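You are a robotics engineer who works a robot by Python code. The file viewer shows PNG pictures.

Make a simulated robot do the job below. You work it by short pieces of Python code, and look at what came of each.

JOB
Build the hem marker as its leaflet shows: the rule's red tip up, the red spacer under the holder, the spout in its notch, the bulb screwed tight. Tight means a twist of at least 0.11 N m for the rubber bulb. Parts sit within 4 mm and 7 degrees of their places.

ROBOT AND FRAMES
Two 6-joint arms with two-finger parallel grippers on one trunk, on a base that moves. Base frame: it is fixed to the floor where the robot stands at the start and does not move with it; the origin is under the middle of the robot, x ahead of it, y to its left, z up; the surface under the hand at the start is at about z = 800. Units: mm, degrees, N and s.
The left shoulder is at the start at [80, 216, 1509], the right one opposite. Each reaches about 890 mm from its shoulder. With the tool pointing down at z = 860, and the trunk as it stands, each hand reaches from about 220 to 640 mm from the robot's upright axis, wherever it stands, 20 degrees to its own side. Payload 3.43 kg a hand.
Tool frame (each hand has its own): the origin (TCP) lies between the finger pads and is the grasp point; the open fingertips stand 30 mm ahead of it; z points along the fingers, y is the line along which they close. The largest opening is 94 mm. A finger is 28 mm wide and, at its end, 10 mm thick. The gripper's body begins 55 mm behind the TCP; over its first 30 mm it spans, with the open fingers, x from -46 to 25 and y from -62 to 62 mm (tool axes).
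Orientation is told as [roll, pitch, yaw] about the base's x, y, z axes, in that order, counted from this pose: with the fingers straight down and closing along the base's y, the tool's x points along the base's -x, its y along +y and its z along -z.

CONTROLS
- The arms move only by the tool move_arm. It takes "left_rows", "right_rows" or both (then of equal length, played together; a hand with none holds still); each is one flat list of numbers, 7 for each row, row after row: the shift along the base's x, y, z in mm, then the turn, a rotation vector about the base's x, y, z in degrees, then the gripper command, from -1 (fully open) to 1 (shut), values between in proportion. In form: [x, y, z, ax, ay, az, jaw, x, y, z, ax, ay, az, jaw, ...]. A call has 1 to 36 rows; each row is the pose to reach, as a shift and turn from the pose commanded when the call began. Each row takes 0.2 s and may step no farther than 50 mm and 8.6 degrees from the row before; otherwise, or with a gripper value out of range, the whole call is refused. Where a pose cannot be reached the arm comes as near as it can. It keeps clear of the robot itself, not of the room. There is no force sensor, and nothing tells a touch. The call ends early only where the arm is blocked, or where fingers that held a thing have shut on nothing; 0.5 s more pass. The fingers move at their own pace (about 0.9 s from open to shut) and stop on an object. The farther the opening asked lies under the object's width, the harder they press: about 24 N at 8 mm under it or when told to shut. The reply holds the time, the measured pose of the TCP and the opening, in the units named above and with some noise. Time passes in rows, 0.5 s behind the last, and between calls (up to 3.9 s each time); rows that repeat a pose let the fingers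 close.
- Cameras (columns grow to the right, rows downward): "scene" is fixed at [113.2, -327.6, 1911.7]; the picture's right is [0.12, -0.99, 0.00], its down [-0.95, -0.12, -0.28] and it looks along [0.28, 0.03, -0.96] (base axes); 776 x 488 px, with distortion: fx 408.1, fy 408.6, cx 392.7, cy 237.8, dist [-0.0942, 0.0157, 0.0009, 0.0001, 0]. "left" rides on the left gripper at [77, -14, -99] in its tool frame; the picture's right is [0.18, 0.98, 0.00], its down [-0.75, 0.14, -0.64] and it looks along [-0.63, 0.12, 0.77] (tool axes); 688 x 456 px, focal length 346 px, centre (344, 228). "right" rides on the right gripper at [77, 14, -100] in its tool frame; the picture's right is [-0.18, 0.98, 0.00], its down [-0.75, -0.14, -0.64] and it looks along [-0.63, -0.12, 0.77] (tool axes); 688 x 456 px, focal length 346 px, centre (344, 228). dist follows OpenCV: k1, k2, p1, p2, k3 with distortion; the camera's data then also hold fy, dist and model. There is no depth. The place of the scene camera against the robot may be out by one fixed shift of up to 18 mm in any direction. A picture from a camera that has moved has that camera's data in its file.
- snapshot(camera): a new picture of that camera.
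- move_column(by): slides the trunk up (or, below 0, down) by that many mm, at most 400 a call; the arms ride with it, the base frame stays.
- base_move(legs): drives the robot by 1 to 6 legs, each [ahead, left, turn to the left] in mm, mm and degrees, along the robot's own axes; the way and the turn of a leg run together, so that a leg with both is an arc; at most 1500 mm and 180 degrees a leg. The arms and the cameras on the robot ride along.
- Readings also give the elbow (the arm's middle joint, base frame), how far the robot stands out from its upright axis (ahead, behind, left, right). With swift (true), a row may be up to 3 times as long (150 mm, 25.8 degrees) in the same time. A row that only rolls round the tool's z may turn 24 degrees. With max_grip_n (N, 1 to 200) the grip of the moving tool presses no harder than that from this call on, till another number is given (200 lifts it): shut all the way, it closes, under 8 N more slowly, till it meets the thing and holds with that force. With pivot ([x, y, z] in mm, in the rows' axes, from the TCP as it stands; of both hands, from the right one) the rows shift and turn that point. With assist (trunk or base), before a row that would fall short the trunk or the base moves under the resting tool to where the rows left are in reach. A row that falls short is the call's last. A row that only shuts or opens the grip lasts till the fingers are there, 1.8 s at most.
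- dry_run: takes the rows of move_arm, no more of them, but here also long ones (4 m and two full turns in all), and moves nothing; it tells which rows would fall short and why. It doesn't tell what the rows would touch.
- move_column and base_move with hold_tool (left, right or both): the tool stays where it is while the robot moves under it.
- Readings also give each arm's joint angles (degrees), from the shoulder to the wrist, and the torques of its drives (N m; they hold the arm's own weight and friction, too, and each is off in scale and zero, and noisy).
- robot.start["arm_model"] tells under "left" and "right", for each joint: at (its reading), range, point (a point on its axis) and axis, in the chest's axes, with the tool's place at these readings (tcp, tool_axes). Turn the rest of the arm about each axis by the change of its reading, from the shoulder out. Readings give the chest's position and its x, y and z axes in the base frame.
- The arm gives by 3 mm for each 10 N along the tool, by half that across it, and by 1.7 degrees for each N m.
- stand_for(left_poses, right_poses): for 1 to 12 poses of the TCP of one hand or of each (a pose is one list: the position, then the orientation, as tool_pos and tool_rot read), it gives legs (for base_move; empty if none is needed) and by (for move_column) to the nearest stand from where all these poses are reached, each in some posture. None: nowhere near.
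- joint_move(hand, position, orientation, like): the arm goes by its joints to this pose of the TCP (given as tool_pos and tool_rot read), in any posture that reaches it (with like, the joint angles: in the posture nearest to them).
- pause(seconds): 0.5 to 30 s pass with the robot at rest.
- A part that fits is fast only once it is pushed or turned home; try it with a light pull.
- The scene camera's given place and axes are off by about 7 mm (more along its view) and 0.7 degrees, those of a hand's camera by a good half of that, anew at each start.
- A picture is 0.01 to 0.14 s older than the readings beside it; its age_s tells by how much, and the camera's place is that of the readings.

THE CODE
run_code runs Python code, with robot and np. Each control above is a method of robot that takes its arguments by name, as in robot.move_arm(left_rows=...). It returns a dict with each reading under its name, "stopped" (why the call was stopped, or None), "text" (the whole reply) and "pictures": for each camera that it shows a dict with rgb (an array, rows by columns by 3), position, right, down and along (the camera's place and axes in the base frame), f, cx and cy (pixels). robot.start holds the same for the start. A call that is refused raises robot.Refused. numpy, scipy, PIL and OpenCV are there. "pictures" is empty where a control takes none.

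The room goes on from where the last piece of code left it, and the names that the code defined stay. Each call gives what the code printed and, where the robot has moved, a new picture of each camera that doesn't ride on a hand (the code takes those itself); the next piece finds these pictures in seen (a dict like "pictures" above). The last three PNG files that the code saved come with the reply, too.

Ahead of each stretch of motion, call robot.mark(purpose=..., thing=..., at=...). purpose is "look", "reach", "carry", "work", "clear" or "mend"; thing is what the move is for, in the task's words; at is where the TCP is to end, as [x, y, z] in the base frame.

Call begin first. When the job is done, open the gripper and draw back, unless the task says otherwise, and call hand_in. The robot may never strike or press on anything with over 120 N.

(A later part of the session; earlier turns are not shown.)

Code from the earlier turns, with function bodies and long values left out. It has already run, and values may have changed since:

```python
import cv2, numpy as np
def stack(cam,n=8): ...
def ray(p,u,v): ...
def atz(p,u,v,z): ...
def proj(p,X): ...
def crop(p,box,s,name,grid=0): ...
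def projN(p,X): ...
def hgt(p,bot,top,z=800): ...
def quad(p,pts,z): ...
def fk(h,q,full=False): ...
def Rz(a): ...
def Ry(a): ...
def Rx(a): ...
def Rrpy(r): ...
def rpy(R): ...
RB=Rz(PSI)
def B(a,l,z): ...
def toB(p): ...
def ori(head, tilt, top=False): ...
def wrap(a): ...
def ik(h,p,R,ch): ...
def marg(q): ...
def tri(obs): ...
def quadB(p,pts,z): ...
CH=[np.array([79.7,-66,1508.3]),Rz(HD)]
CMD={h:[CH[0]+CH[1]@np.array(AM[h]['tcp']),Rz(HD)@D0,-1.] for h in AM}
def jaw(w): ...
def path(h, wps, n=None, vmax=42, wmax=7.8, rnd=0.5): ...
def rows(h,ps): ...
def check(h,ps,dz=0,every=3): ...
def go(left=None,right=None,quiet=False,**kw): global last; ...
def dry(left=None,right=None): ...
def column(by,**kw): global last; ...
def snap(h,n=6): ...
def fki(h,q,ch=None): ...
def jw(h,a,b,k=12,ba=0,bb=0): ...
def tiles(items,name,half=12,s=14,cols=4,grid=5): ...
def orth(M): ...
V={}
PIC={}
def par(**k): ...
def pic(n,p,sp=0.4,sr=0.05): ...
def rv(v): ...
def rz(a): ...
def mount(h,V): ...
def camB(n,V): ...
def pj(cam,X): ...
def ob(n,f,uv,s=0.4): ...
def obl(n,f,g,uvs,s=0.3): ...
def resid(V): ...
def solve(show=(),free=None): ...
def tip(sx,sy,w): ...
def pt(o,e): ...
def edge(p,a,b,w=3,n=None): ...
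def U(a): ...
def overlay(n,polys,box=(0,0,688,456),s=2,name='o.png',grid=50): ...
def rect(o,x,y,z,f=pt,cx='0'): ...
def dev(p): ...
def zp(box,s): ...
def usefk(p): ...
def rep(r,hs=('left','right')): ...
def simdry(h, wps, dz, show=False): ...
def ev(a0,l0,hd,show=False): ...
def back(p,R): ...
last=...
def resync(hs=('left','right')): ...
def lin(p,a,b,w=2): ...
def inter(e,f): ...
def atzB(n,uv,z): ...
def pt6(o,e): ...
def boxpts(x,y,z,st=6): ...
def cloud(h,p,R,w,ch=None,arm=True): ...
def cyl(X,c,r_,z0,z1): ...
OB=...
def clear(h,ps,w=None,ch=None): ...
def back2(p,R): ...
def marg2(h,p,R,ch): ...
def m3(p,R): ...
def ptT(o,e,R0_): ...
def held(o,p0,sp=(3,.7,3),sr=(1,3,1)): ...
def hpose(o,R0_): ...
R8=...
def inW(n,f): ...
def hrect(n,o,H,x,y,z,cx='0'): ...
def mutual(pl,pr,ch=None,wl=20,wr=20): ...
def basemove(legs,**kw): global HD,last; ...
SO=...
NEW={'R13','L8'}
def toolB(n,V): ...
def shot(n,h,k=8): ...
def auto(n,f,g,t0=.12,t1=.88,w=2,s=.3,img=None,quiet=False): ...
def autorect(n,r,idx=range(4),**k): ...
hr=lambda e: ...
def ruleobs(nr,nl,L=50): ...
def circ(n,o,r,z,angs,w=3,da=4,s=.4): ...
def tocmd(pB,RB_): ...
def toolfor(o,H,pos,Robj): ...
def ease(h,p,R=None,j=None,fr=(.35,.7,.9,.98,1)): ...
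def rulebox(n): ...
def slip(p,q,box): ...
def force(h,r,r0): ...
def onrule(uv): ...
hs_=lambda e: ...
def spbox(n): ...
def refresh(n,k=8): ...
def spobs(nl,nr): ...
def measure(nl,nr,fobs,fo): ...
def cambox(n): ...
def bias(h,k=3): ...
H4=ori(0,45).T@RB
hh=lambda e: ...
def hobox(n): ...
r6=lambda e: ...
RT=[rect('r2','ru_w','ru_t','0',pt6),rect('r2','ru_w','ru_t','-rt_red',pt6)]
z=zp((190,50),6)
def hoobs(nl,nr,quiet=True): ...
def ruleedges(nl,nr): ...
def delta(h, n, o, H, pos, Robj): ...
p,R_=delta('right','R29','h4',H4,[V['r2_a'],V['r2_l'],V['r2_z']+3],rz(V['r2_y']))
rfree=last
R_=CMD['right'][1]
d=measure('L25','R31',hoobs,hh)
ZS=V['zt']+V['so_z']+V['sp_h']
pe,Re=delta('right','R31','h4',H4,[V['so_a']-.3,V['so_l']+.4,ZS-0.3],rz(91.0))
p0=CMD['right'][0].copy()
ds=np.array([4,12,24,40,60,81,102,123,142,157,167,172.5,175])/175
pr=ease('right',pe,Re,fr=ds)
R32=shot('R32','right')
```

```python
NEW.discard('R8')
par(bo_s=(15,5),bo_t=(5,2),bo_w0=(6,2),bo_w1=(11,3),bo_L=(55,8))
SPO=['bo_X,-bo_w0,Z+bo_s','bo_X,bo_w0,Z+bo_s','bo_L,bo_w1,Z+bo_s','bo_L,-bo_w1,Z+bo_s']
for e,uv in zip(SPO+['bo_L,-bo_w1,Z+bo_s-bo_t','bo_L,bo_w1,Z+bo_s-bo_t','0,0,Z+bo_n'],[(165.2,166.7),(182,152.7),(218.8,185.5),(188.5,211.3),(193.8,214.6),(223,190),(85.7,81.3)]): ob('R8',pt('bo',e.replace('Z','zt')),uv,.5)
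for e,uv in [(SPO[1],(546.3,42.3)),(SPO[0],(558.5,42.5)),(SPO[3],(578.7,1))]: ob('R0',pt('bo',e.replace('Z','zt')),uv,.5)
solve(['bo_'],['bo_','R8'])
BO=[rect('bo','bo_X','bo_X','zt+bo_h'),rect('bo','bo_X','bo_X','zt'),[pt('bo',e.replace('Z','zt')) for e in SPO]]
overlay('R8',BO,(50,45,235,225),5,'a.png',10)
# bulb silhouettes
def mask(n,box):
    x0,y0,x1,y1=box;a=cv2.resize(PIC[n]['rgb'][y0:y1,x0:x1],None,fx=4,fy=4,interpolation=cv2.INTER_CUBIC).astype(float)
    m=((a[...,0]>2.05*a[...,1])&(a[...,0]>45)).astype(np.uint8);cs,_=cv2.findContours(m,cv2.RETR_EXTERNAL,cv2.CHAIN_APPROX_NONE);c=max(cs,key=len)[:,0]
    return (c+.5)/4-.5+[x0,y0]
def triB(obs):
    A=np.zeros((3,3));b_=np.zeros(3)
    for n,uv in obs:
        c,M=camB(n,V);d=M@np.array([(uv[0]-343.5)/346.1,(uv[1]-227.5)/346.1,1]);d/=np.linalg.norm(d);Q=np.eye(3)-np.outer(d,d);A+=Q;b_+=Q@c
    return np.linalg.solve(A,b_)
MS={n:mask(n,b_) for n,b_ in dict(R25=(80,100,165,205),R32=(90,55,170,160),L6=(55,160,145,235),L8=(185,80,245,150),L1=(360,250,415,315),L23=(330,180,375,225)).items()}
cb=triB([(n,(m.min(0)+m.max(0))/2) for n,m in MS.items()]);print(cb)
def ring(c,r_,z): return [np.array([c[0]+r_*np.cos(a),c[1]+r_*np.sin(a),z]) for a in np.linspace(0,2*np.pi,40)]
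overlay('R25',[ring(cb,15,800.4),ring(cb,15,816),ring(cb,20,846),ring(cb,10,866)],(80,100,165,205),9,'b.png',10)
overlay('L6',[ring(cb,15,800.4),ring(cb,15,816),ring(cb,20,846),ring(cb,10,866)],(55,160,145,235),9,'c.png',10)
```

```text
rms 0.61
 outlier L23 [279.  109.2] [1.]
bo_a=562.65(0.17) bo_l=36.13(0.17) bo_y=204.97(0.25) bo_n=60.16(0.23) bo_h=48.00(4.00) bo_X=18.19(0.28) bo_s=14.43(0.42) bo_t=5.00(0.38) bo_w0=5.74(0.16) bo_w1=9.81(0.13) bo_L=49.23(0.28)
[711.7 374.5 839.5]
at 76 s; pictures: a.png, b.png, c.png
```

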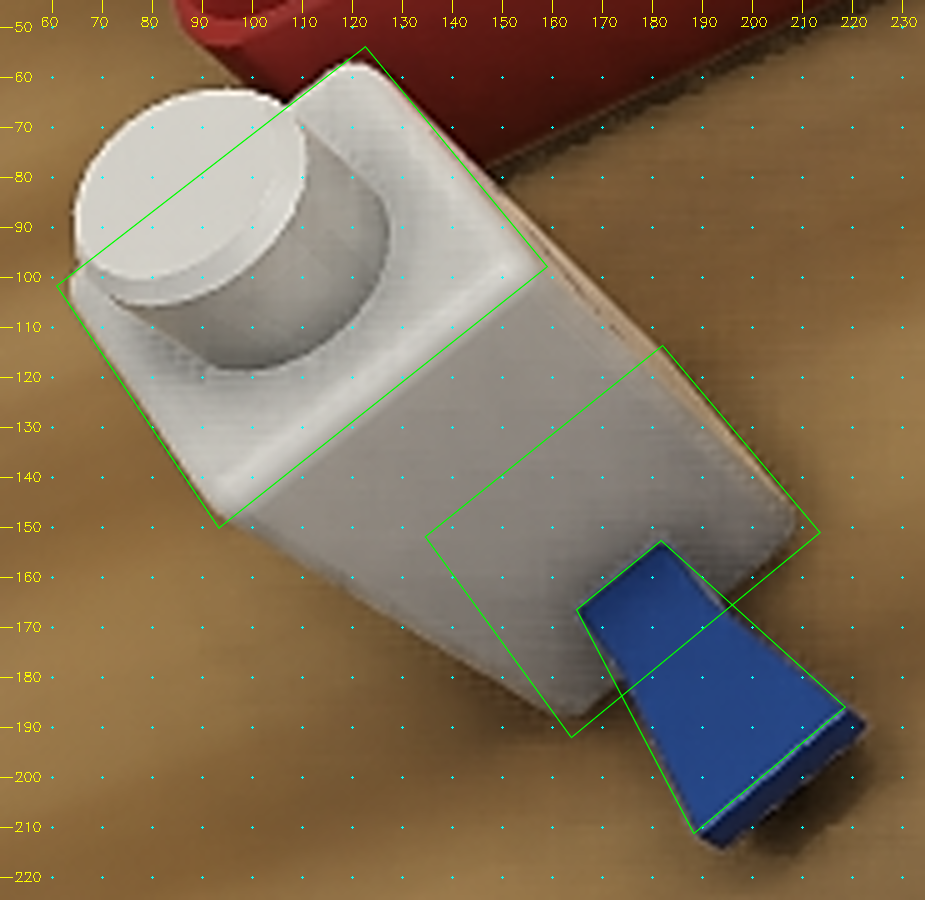

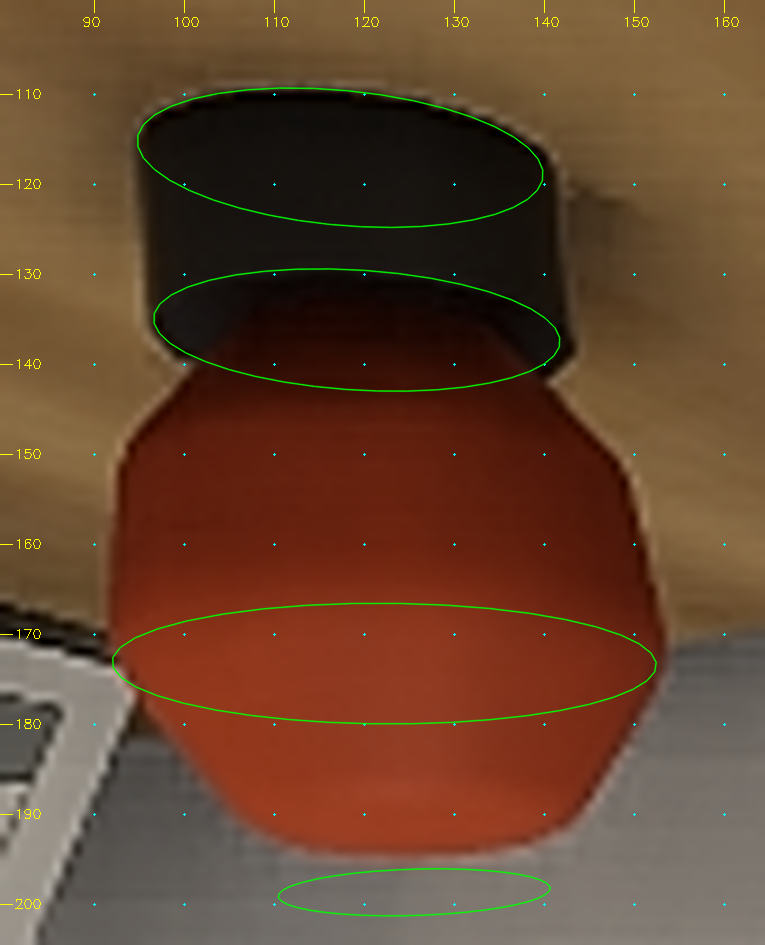

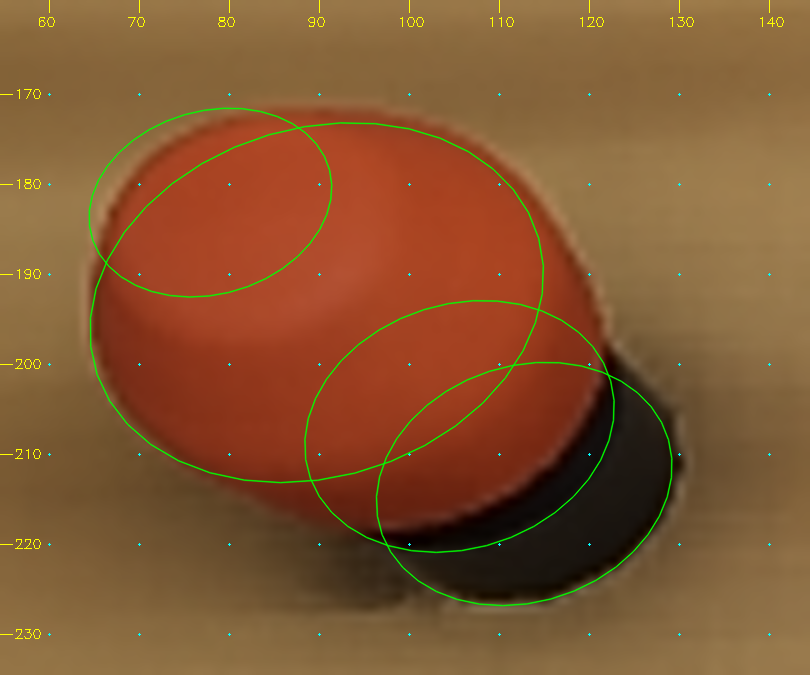

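```python
yw=V['bo_y']-180;pg,Rg=tocmd(np.array([V['bo_a'],V['bo_l'],V['zt']+60])-5.5*U(yw),RB.T@ori(yw,15));pg=pg-bias('left')
pre=[pg+RB@(-6*U(yw))+[0,0,40],Rg,jaw(58)]
CMD['right'][2]=jaw(45)
pr=path('right',[(B(537,200,992),None,None),(B(470,-170,1070),ori(80,45),None)]);CMD['right'][2]=1.
pl=path('left',jw('left',CMD['left'],pre),n=17);pr=pr+[pr[-1]]*(len(pl)-len(pr))
check('left',pl,0,2);check('right',pr);clear('left',pl);clear('right',pr);print([round(mutual([a],[b_],None,58,45)) for a,b_ in zip(pl,pr)])
clear('right',[[pr[-1][0]-[0,0,210],pr[-1][1],jaw(45)]],ch=(CH[0]-[0,0,210],CH[1]))
dry(pl+[[pg,Rg,0]],pr)
```

```text
0 [ 432.  227. 1147.] [  4. -40.   0. 136.  24. -24. 117.] m11 el [ -69.  108. 1209.] wr [ 237.  202. 1203.]
2 [ 459.  204. 1091.] [ -1. -34.   0. 129.  19. -30. 109.] m18 el [ -40.  133. 1188.] wr [ 273.  199. 1175.]
4 [ 483.  179. 1041.] [ -7. -28.   0. 121.  15. -37. 100.] m26 el [  -6.  153. 1171.] wr [ 311.  191. 1152.]
6 [502. 154. 997.] [-12. -21.   0. 114.  10. -44.  92.] m33 el [  31.  166. 1158.] wr [ 349.  175. 1132.]
8 [518. 129. 961.] [-17. -15.   0. 106.   6. -51.  83.] m41 el [  70.  173. 1149.] wr [ 387.  153. 1117.]
10 [530. 103. 932.] [-22.  -9.   0.  99.   1. -57.  74.] m48 el [ 110.  172. 1145.] wr [ 423.  124. 1106.]
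12 [540.  78. 912.] [-27.  -3.   0.  91.  -3. -64.  65.] m51 el [ 149.  164. 1145.] wr [ 456.   88. 1099.]
14 [547.  52. 902.] [-33.   4.   0.  83.  -8. -71.  57.] m44 el [ 187.  149. 1149.] wr [ 485.   45. 1097.]
16 [550.  31. 900.] [-37.   9.   0.  77. -11. -76.  50.] m39 el [ 213.  133. 1156.] wr [ 502.    9. 1098.]
0 [538. 223. 974.] [-33.  16.   0.  71.  36. -56. -56.] m41 el [ 321. -153. 1170.] wr [ 537.   77. 1117.]
3 [ 522.  115. 1010.] [-24.   1.   0.  97.  36. -69. -55.] m46 el [ 261. -226. 1147.] wr [ 515.  -31. 1154.]
6 [ 501.    1. 1034.] [ -9. -12.   0. 114.  40. -80. -61.] m33 el [ 193. -265. 1146.] wr [ 487. -144. 1178.]
9 [ 480. -113. 1058.] [ 15. -20.   0. 125.  45. -96. -74.] m19 el [ 143. -248. 1155.] wr [ 459. -256. 1203.]
12 [ 470. -170. 1070.] [  29.  -20.    0.  127.   47. -106.  -82.] m9 el [ 143. -226. 1155.] wr [ 445. -313. 1215.]
15 [ 470. -170. 1070.] [  29.  -20.    0.  127.   47. -106.  -82.] m9 el [ 143. -226. 1155.] wr [ 445. -313. 1215.]
16 [ 470. -170. 1070.] [  29.  -20.    0.  127.   47. -106.  -82.] m9 el [ 143. -226. 1155.] wr [ 445. -313. 1215.]
left clear {'rule': (32.6, 3), 'bottle': (7.1, 15)}
right clear {'rule': (10.5, 0)}
[48, 21, 24, 29, 38, 48, 59, 61, 78, 102, 128, 137, 128, 121, 114, 107, 101]
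right clear {'motor': (35.1, 0), 'table': (27.4, 0)}
right hand would fall short: row 12, 13, 14, 15, 16, 17, 18 (row 12: the arm would meet the robot's body; short by 14.0 mm and 0.0 degrees; the last pose is in reach with the trunk moved by -50.0 mm; with assist the robot looks for a place from which the rows are in reach)
at 76 s; pictures: scene
```

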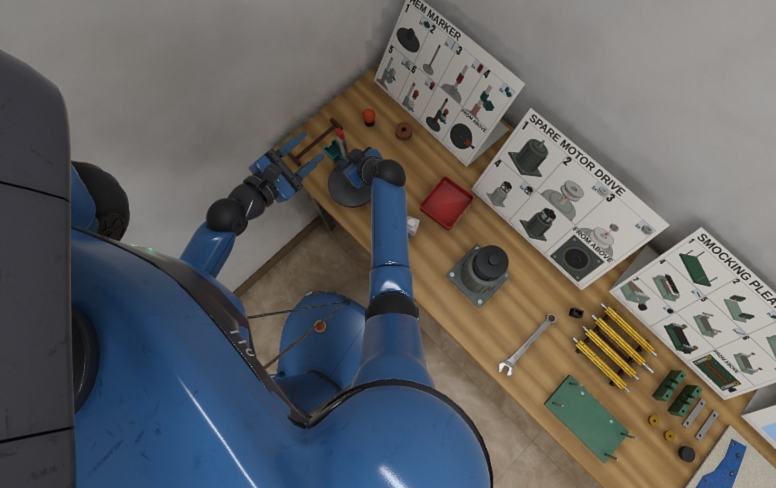

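```python
pseat=CMD['right'][0]-[0,0,1.3];sv=list(CMD['right']);CMD['right']=[pseat,sv[1],jaw(45)]
pr=path('right',[(B(538,200,992),None,None),(B(482,-125,1070),ori(80,45),None)]);CMD['right']=sv
Wl=jw('left',CMD['left'],[pre[0]+[0,0,22],pre[1],pre[2]])+[pre]
pl=[list(CMD['left'])]+path('left',Wl,n=16);pr=pr+[pr[-1]]*(len(pl)-len(pr))
clear('left',pl);mm=[round(mutual([a],[b_],None,58,45)) for a,b_ in zip(pl,pr)];print(mm)
if min(mm)>25 and dry(pl+[[pg,Rg,0]],pr):
    go(right=[[pseat,sv[1],1.]],quiet=True)
    robot.mark(purpose='clear',thing='holder',at=pr[-1][0].round().tolist())
    go(right=[[pseat,sv[1],jaw(45)]],quiet=True);R33=shot('R33','right')
    robot.mark(purpose='reach',thing='chalk bottle with spout',at=pg.round().tolist())
    go(pl,pr);L27=shot('L27','left');R34=shot('R34','right')
    par(hp_a=(536,3),hp_l=(254.5,3),hp_z=(ZS+.4,.5),hp_y=(91,4),hp_r=(0,1.5),hp_p=(2,1.5))
    HP=[rect('hp','ho_X','ho_Y','ho_h',pt6),rect('hp','ho_c','ho_c','ho_k',pt6,'ho_d'),rect('hp','ho_X','ho_Y','0',pt6)]
    overlay('L27',BO,(230,0,460,230),5,'l.png',10);overlay('R34',HP+SO,name='r.png');overlay('R33',HP,(250,60,420,280),5,'a.png',10)
```

```text
left clear {'rule': (35.0, 3), 'bottle': (7.5, 16)}
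[65, 53, 33, 49, 43, 58, 70, 68, 77, 96, 102, 90, 79, 71, 64, 59, 55]
every row is in reach
Traceback (most recent call last):
  File "code67", line 11, in <module>
    go(pl,pr);L27=shot('L27','left');R34=shot('R34','right')
    ~~^^^^^^^
  File "code9", line 53, in go
    r=robot.move_arm(**a,**kw);last=r
Refused: row 3 steps farther than a row can; nothing moved
at 77 s; pictures: scene
```

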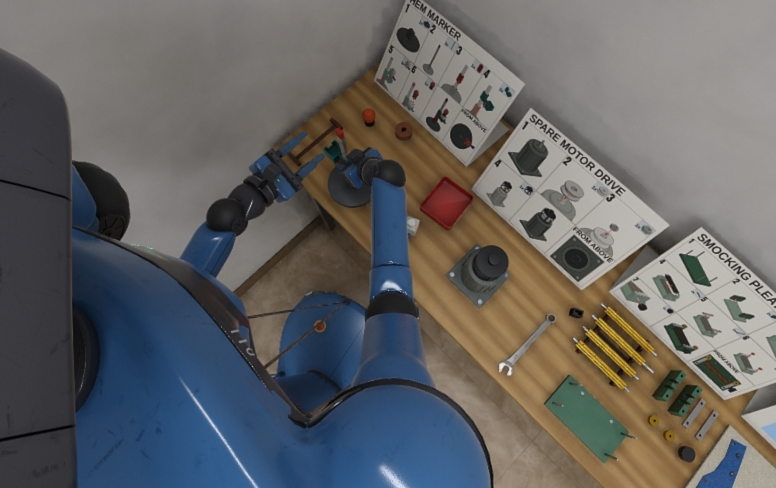

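```python
pr=path('right',[(B(538,200,992),None,None),(B(482,-125,1070),ori(80,45),None)])
pl=path('left',Wl);pr=pr+[pr[-1]]*(len(pl)-len(pr))
mm=[round(mutual([a],[b_],None,58,45)) for a,b_ in zip(pl,pr)];print(mm)
if min(mm)>22 and dry(pl,pr):
    go(pl,pr);L27=shot('L27','left');R34=shot('R34','right')
    par(hp_a=(536,3),hp_l=(254.5,3),hp_z=(ZS+.4,.5),hp_y=(91,4),hp_r=(0,1.5),hp_p=(2,1.5))
    HP=[rect('hp','ho_X','ho_Y','ho_h',pt6),rect('hp','ho_c','ho_c','ho_k',pt6,'ho_d'),rect('hp','ho_X','ho_Y','0',pt6)]
    overlay('L27',BO,(230,0,460,230),5,'l.png',10);overlay('R34',HP+SO,name='r.png');overlay('R33',HP,(250,60,420,280),5,'a.png',10)
```

```text
[52, 29, 22, 41, 42, 62, 75, 82, 91, 112, 118, 107, 97, 88, 80, 73, 67, 61, 60, 55]
at 77 s; pictures: none, as the robot has not moved
```

```python
pl=[list(CMD['left'])]+pl;pr=pr+[pr[-1]]
mm=[round(mutual([a],[b_],None,58,45)) for a,b_ in zip(pl,pr)];print(mm)
if min(mm)>22 and dry(pl,pr):
    go(pl,pr);L27=shot('L27','left');R34=shot('R34','right')
    par(hp_a=(536,3),hp_l=(254.5,3),hp_z=(ZS+.4,.5),hp_y=(91,4),hp_r=(0,1.5),hp_p=(2,1.5))
    HP=[rect('hp','ho_X','ho_Y','ho_h',pt6),rect('hp','ho_c','ho_c','ho_k',pt6,'ho_d'),rect('hp','ho_X','ho_Y','0',pt6)]
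    overlay('L27',BO,(230,0,460,230),5,'l.png',10);overlay('R34',HP+SO,name='r.png');overlay('R33',HP,(250,60,420,280),5,'a.png',10)
```

```text
[65, 57, 43, 55, 62, 75, 89, 104, 107, 125, 131, 118, 107, 97, 88, 80, 73, 67, 61, 60, 55]
every row is in reach
left cmd [550.2  31.3 899.8] fkerr [ 0.2 -0.5 -0.7] [ 0.1  0.  -0.1] merr [ 0.7  0.5 -0.7] w 57.4 q [-36.7, 8.9, 0.0, 77.1, -11.5, -76.2, 49.9] tq [0.66, 13.65, 0.38, 5.41, -0.04, 0.15, -0.09]
right cmd [ 482. -125. 1070.] fkerr [-3.   1.3 -2. ] [-0.1 -0.1  0.3] merr [-3.3  0.5 -2.1] w 45.2 q [17.4, -19.9, 0.0, 127.0, 45.2, -98.0, -73.9] tq [0.04, 1.47, 0.04, 6.11, 0.87, 0.33, -0.03]
t 81.5 stopped None trunk [-840.0, 0.0]
at 81 s; pictures: scene, l.png, r.png, a.png
```

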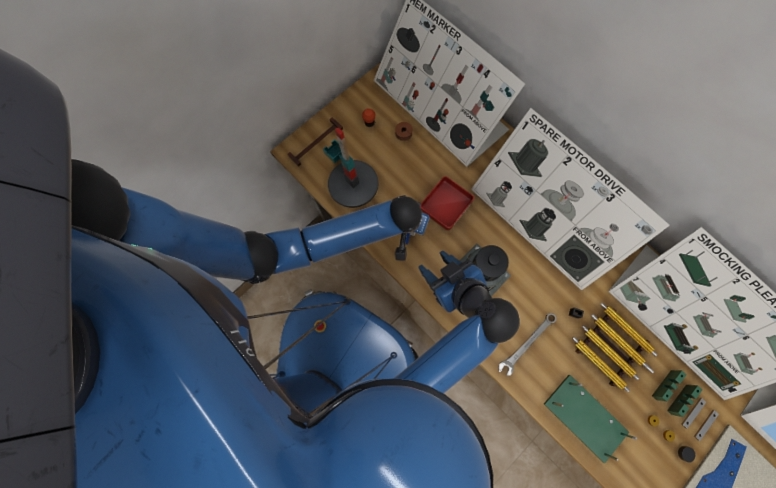

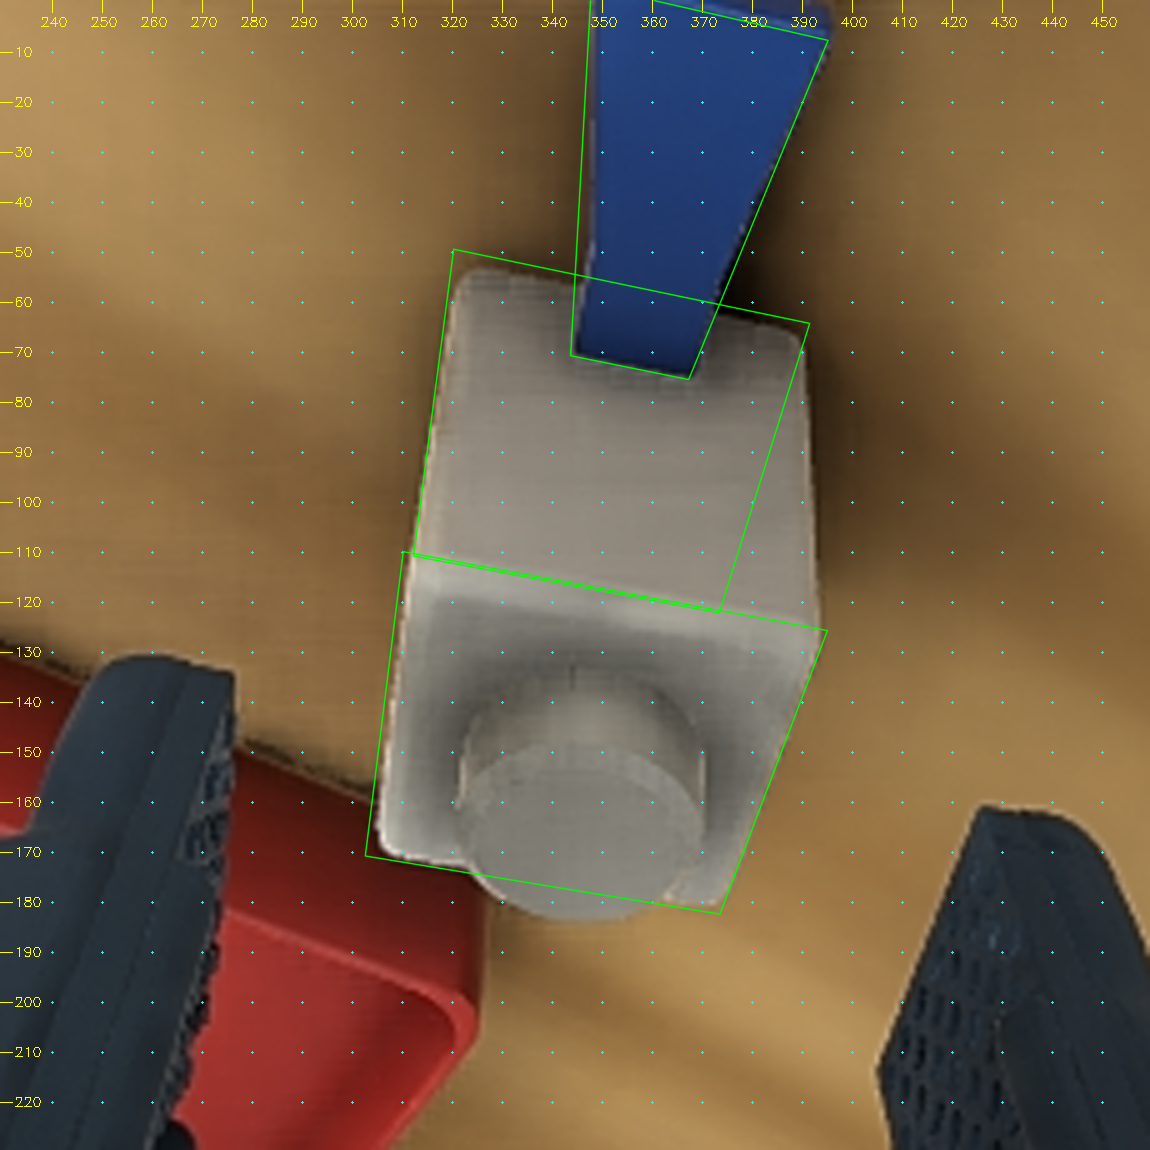

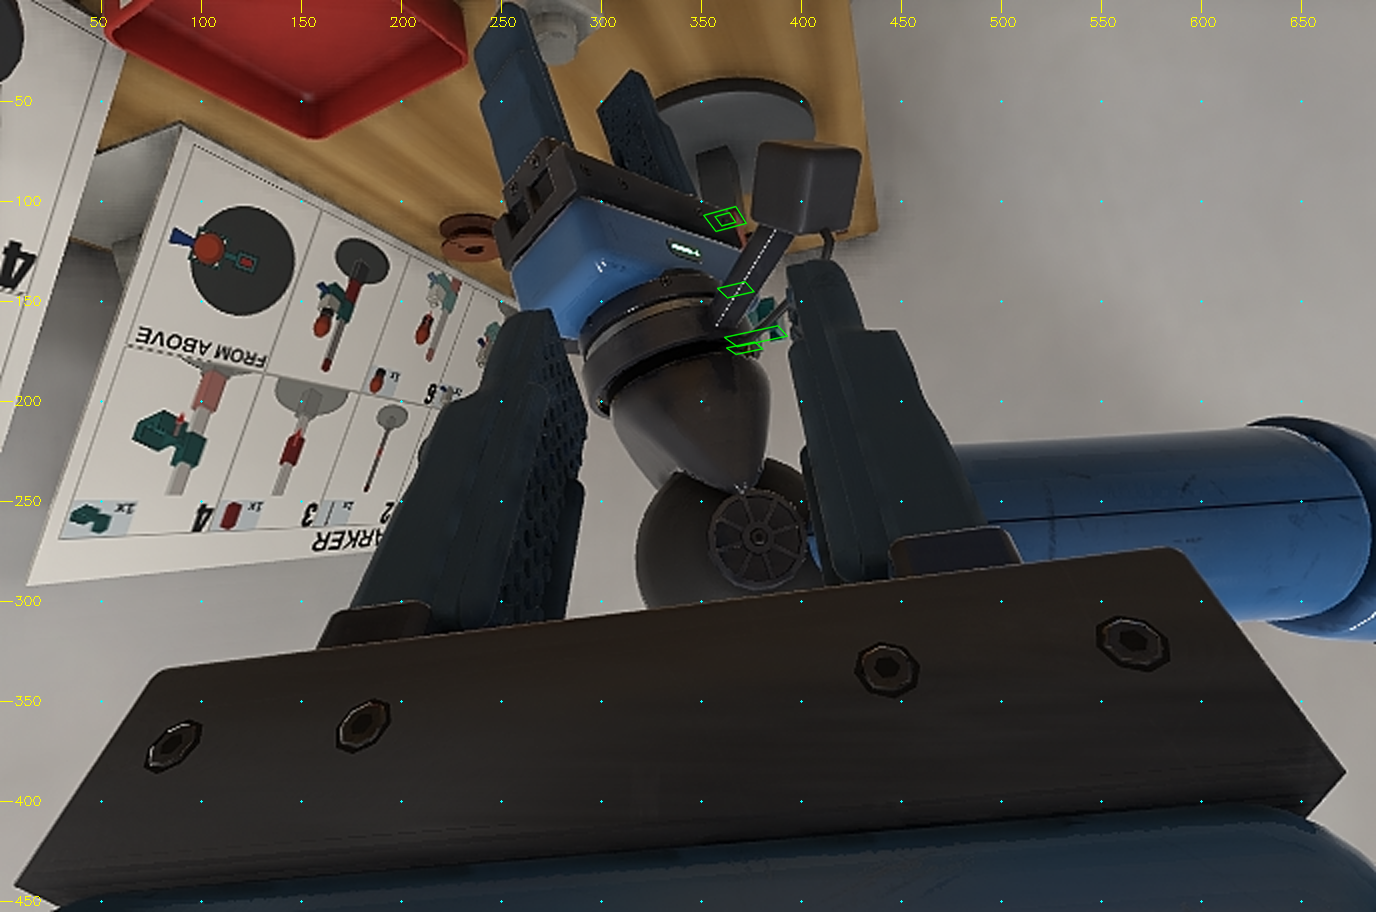

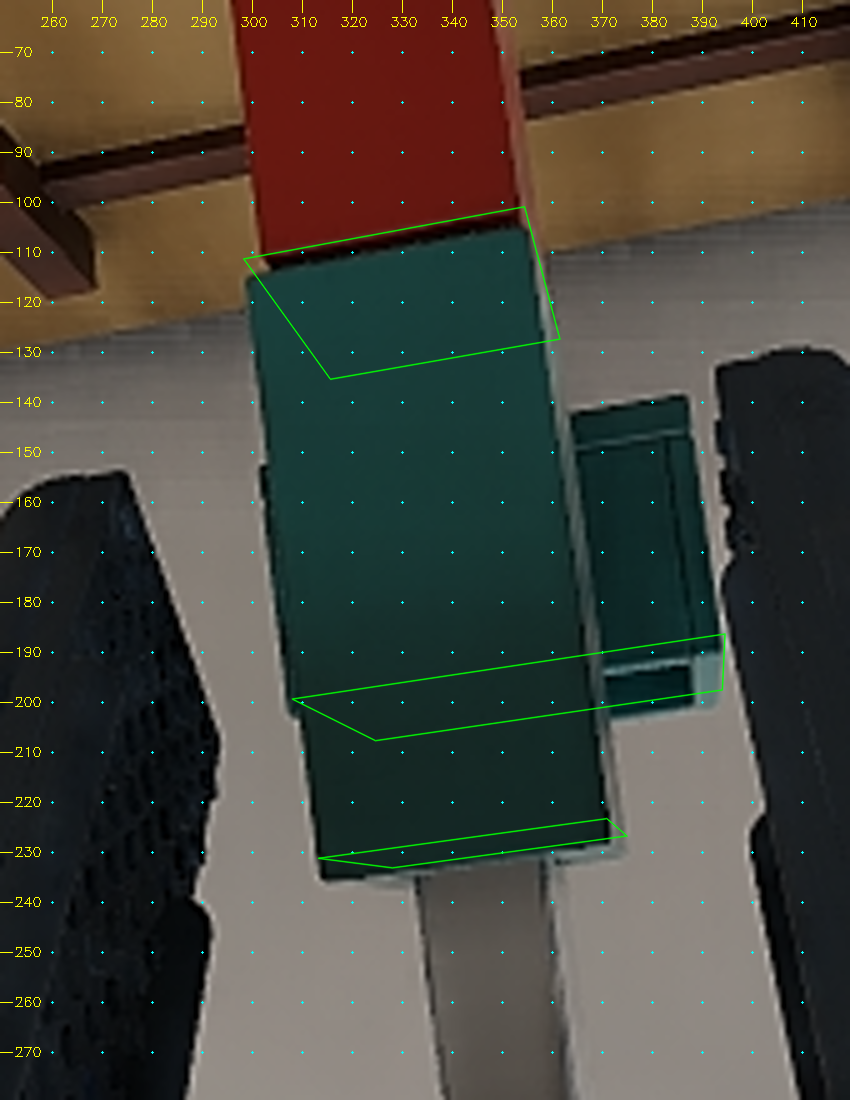

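```python
z=zp((230,0),5)
for e,uv in [(SPO[1],z(575,353)),(SPO[0],z(690,376)),(SPO[3],z(830,36))]: ob('L27',pt('bo',e.replace('Z','zt')),uv,.5)
solve(['bo_'],['bo_','R8','L27'])
yw=V['bo_y']-180;pg,Rg=tocmd(np.array([V['bo_a'],V['bo_l'],V['zt']+60])-5.5*U(yw),RB.T@ori(yw,15));pg=pg-.7*bias('left',1)
go(ease('left',pg,Rg,jaw(54),(.4,.8,1)))
L28=shot('L28','left')
go([[pg,Rg,1.]])
L29=shot('L29','left');overlay('L28',BO,(230,20,460,260),4,'a.png',10);overlay('L29',BO,(230,20,460,260),5,'l.png',10)
```

```text
rms 0.61
 outlier L23 [279.  109.2] [1.]
bo_a=562.63(0.17) bo_l=36.15(0.17) bo_y=205.00(0.22) bo_n=60.14(0.23) bo_h=48.00(4.00) bo_X=18.22(0.27) bo_s=14.43(0.40) bo_t=4.98(0.36) bo_w0=5.65(0.12) bo_w1=9.79(0.12) bo_L=49.26(0.25)
left cmd [557.3  33.9 860.9] fkerr [0.8 0.5 0.4] [0.  0.2 0. ] merr [1.4 0.8 0.9] w 54.8 q [-35.8, 11.7, 0.0, 66.4, -11.8, -68.4, 50.8] tq [0.09, 14.51, 0.3, 5.28, -0.17, 0.13, 0.0]
t 82.4 stopped None trunk [-840.0, 0.0]
left cmd [557.3  33.9 860.9] fkerr [ 1.1 -0.5  1. ] [ 0.   0.1 -0.1] merr [ 1.6 -0.1  0.1] w 35.3 q [-35.9, 11.7, 0.0, 66.5, -11.8, -68.4, 50.8] tq [0.51, 14.27, 0.41, 5.39, -0.2, 0.13, -0.03]
t 83.4 stopped None trunk [-840.0, 0.0]
at 83 s; pictures: scene, a.png, l.png
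```

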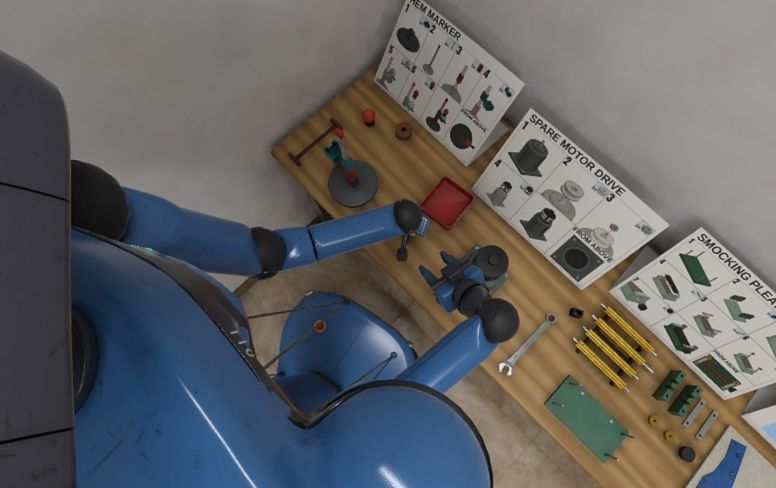

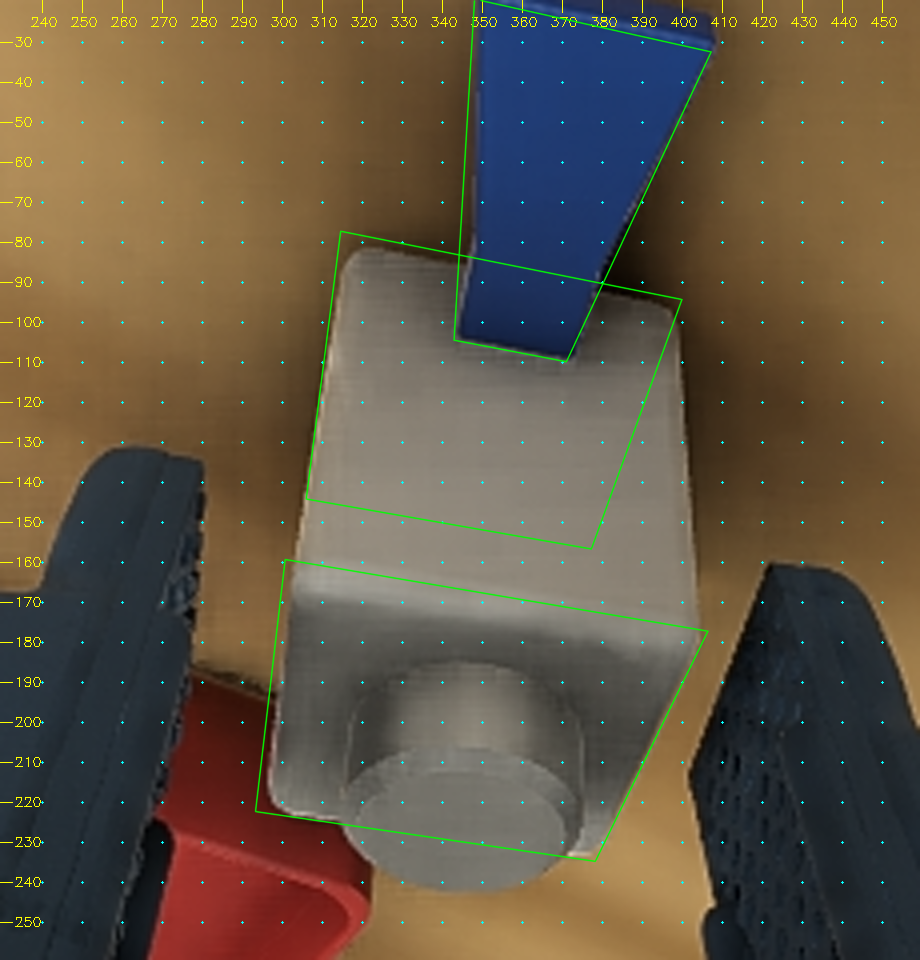

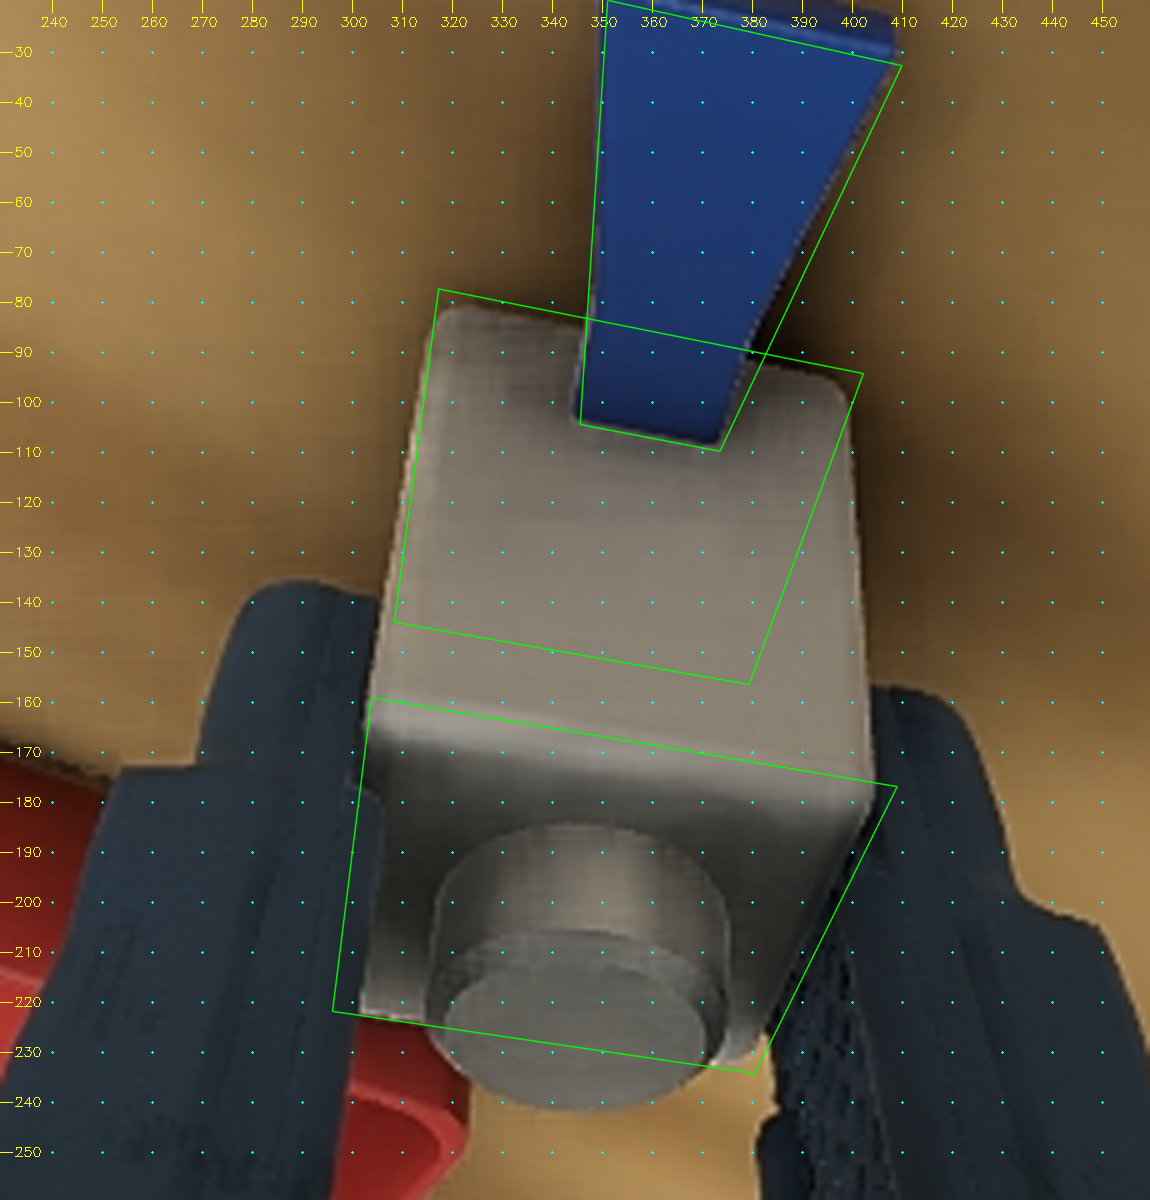

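```python
H5=ori(0,15).T@RB@rz(180)
t,Rt=toolB('L28',V);c=Rt.T@(pt('bo','0,0,zt')(V)-t);c[1]=0;held('h5',c,(.7,.4,.7),(.3,.8,.4))
hb=lambda e:ptT('h5',e.replace('Z','0'),H5)
z=zp((230,20),5)
for e,uv in [(SPO[1],z(574,418)),(SPO[0],z(717,445)),(SPO[3],z(895,55)),('0,0,bo_n',z(575,1039))]: ob('left',hb(e),uv,.5)
solve(['h5','bo_'],['h5','bo_'])
pc,Rc=toolfor('h5',H5,[535.3,308.5,966],rz(91)@Ry(2));print(toB(pc),ik('left',pc,Rc,CH)[0])
ps=pc+B(-62,12,0)
pl=path('left',[(CMD['left'][0]+[0,0,30],None,None),(B(440,170,950),ori(-15,15),None),(B(425,285,1000),ori(-62,15),None),(ps,Rc,None)])
OB.pop('bottle');OB['holder']=((535,308),32,915,942);OB['rule']=((535.5,256),14,800,1094)
check('left',pl,0,2);clear('left',pl,35);print(mutual(pl,[CMD['right']]*len(pl),None,35,45))
if dry(pl+[[pc,Rc,1.],[pc-[0,0,48],Rc,1.]]) and min(cyl(cloud('left',p,R_,35),*OB['rule']) for p,R_,j in pl)>12:
    robot.mark(purpose='carry',thing='chalk bottle with spout',at=(pc-[0,0,47]).round().tolist())
    go(pl);L30=shot('L30','left',10);R35=shot('R35','right',10)
    overlay('L30',HP+SO,name='l.png');overlay('R35',HP+SO,(320,60,420,300),5,'r.png',10)
```

```text
rms 0.6
 outlier L23 [279.  109.2] [1.]
h5_0=11.78(0.33) h5_1=-0.06(0.18) h5_2=60.04(0.43) h5_3=0.00(0.21) h5_4=0.14(0.57) h5_5=0.23(0.27)
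bo_a=562.67(0.14) bo_l=36.17(0.12) bo_y=204.99(0.20) bo_n=60.16(0.16) bo_h=48.00(4.00) bo_X=18.29(0.24) bo_s=14.40(0.27) bo_t=4.98(0.34) bo_w0=5.69(0.09) bo_w1=9.76(0.10) bo_L=49.28(0.22)
[ 535.1  314.3 1026.9] [  13.4   16.6    0.    89.3   16.4 -112.6 -110.6]
0 [556.  35. 880.] [-36.  10.   0.  72. -11. -72.  50.] m42 el [ 222.  131. 1158.] wr [ 508.   13. 1078.]
2 [519.  79. 910.] [-30.  -0.   0.  90.  -7. -77.  29.] m38 el [ 163.  159. 1146.] wr [ 467.   68. 1108.]
4 [475. 130. 932.] [-20. -10.   0. 104.  -1. -79.   4.] m36 el [ 105.  172. 1145.] wr [ 422.  133. 1131.]
6 [439. 178. 953.] [ -8. -15.   0. 112.   6. -83. -24.] m32 el [  71.  163. 1149.] wr [ 389.  194. 1151.]
8 [434. 214. 969.] [  2. -13.   0. 114.  11. -90. -48.] m25 el [  83.  156. 1147.] wr [ 390.  243. 1167.]
10 [429. 251. 985.] [ 11. -10.   0. 113.  14. -99. -70.] m16 el [ 106.  158. 1145.] wr [ 394.  291. 1183.]
12 [ 428.  286. 1001.] [  17.   -5.    0.  111.   16. -107.  -89.] m8 el [ 134.  172. 1144.] wr [ 404.  334. 1199.]
14 [ 453.  309. 1016.] [  19.    3.    0.  105.   16. -113. -104.] m2 el [ 177.  199. 1149.] wr [ 442.  365. 1213.]
16 [ 473.  326. 1027.] [  19.    9.    0.  100.   16. -117. -115.] m-2 el [ 208.  219. 1156.] wr [ 472.  386. 1223.]
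left clear {'table': (45.5, 0), 'rule': (29.7, 15), 'holder': (47.7, 14)}
57.20971634252487
left hand would fall short: row 16, 17 (row 16: joint 5 at its end (1 is at the shoulder); short by 5.0 mm and 2.0 degrees; another posture of the arm reaches the last pose; with assist the robot looks for a place from which the rows are in reach)
at 83 s; pictures: scene
```

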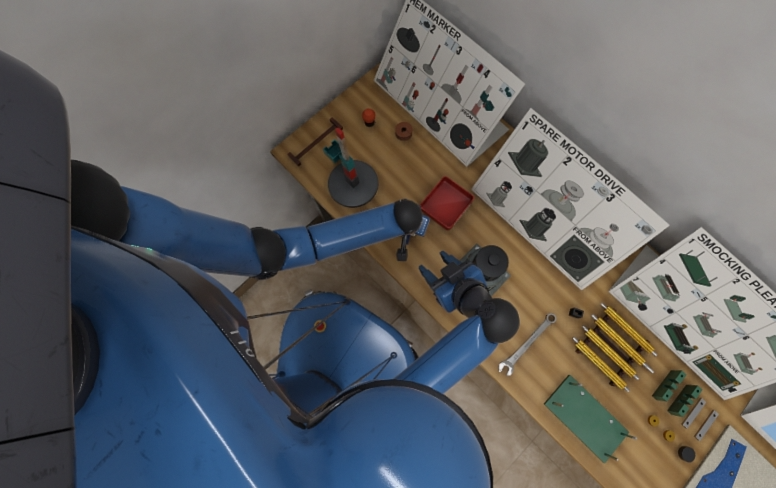

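```python
pl=path('left',[(CMD['left'][0]+[0,0,30],None,None),(B(440,170,950),ori(-15,15),None),(B(428,280,998),ori(-58,15),None),(B(470,318,1020),ori(-78,14),None)])
check('left',pl,0,4);clear('left',pl,35)
if dry(pl+[[pc-[0,0,12],Rc,1.],[pc-[0,0,48],Rc,1.]]) and min(cyl(cloud('left',p,R_,35),*OB['rule']) for p,R_,j in pl)>12:
    robot.mark(purpose='carry',thing='chalk bottle with spout',at=(pc-[0,0,47]).round().tolist())
    go(pl);L30=shot('L30','left',10);R35=shot('R35','right',10)
    overlay('L30',HP+SO,name='l.png');overlay('R35',HP+SO,(320,60,420,300),5,'r.png',10);overlay('L30',HP,(110,60,310,250),6,'a.png',10)
```

```text
0 [556.  35. 880.] [-36.  10.   0.  72. -11. -72.  49.] m42 el [ 222.  131. 1158.] wr [ 508.   13. 1078.]
4 [471. 134. 934.] [-20. -10.   0. 105.  -0. -79.   2.] m36 el [ 101.  172. 1145.] wr [ 418.  138. 1132.]
8 [434. 222. 973.] [  4. -13.   0. 114.  12. -92. -52.] m23 el [  87.  156. 1147.] wr [ 391.  253. 1171.]
12 [ 446.  296. 1007.] [  17.   -1.    0.  109.   15. -109.  -92.] m6 el [ 154.  184. 1145.] wr [ 425.  343. 1206.]
14 [ 470.  318. 1020.] [  17.    6.    0.  103.   14. -113. -104.] m2 el [ 191.  206. 1152.] wr [ 460.  367. 1219.]
left clear {'table': (46.0, 0), 'rule': (28.0, 13), 'holder': (45.1, 13)}
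every row is in reach
left cmd [ 470.  318. 1020.] fkerr [2.  0.6 1. ] [ 0.1  0.1 -0.2] merr [2.6 1.4 1.5] w 35.3 q [17.3, 6.1, 0.0, 102.8, 14.3, -112.9, -103.8] tq [0.72, 12.71, 0.32, 5.46, 0.53, -0.23, -0.02]
t 86.9 stopped None trunk [-840.0, 0.0]
at 87 s; pictures: scene, l.png, r.png, a.png
```

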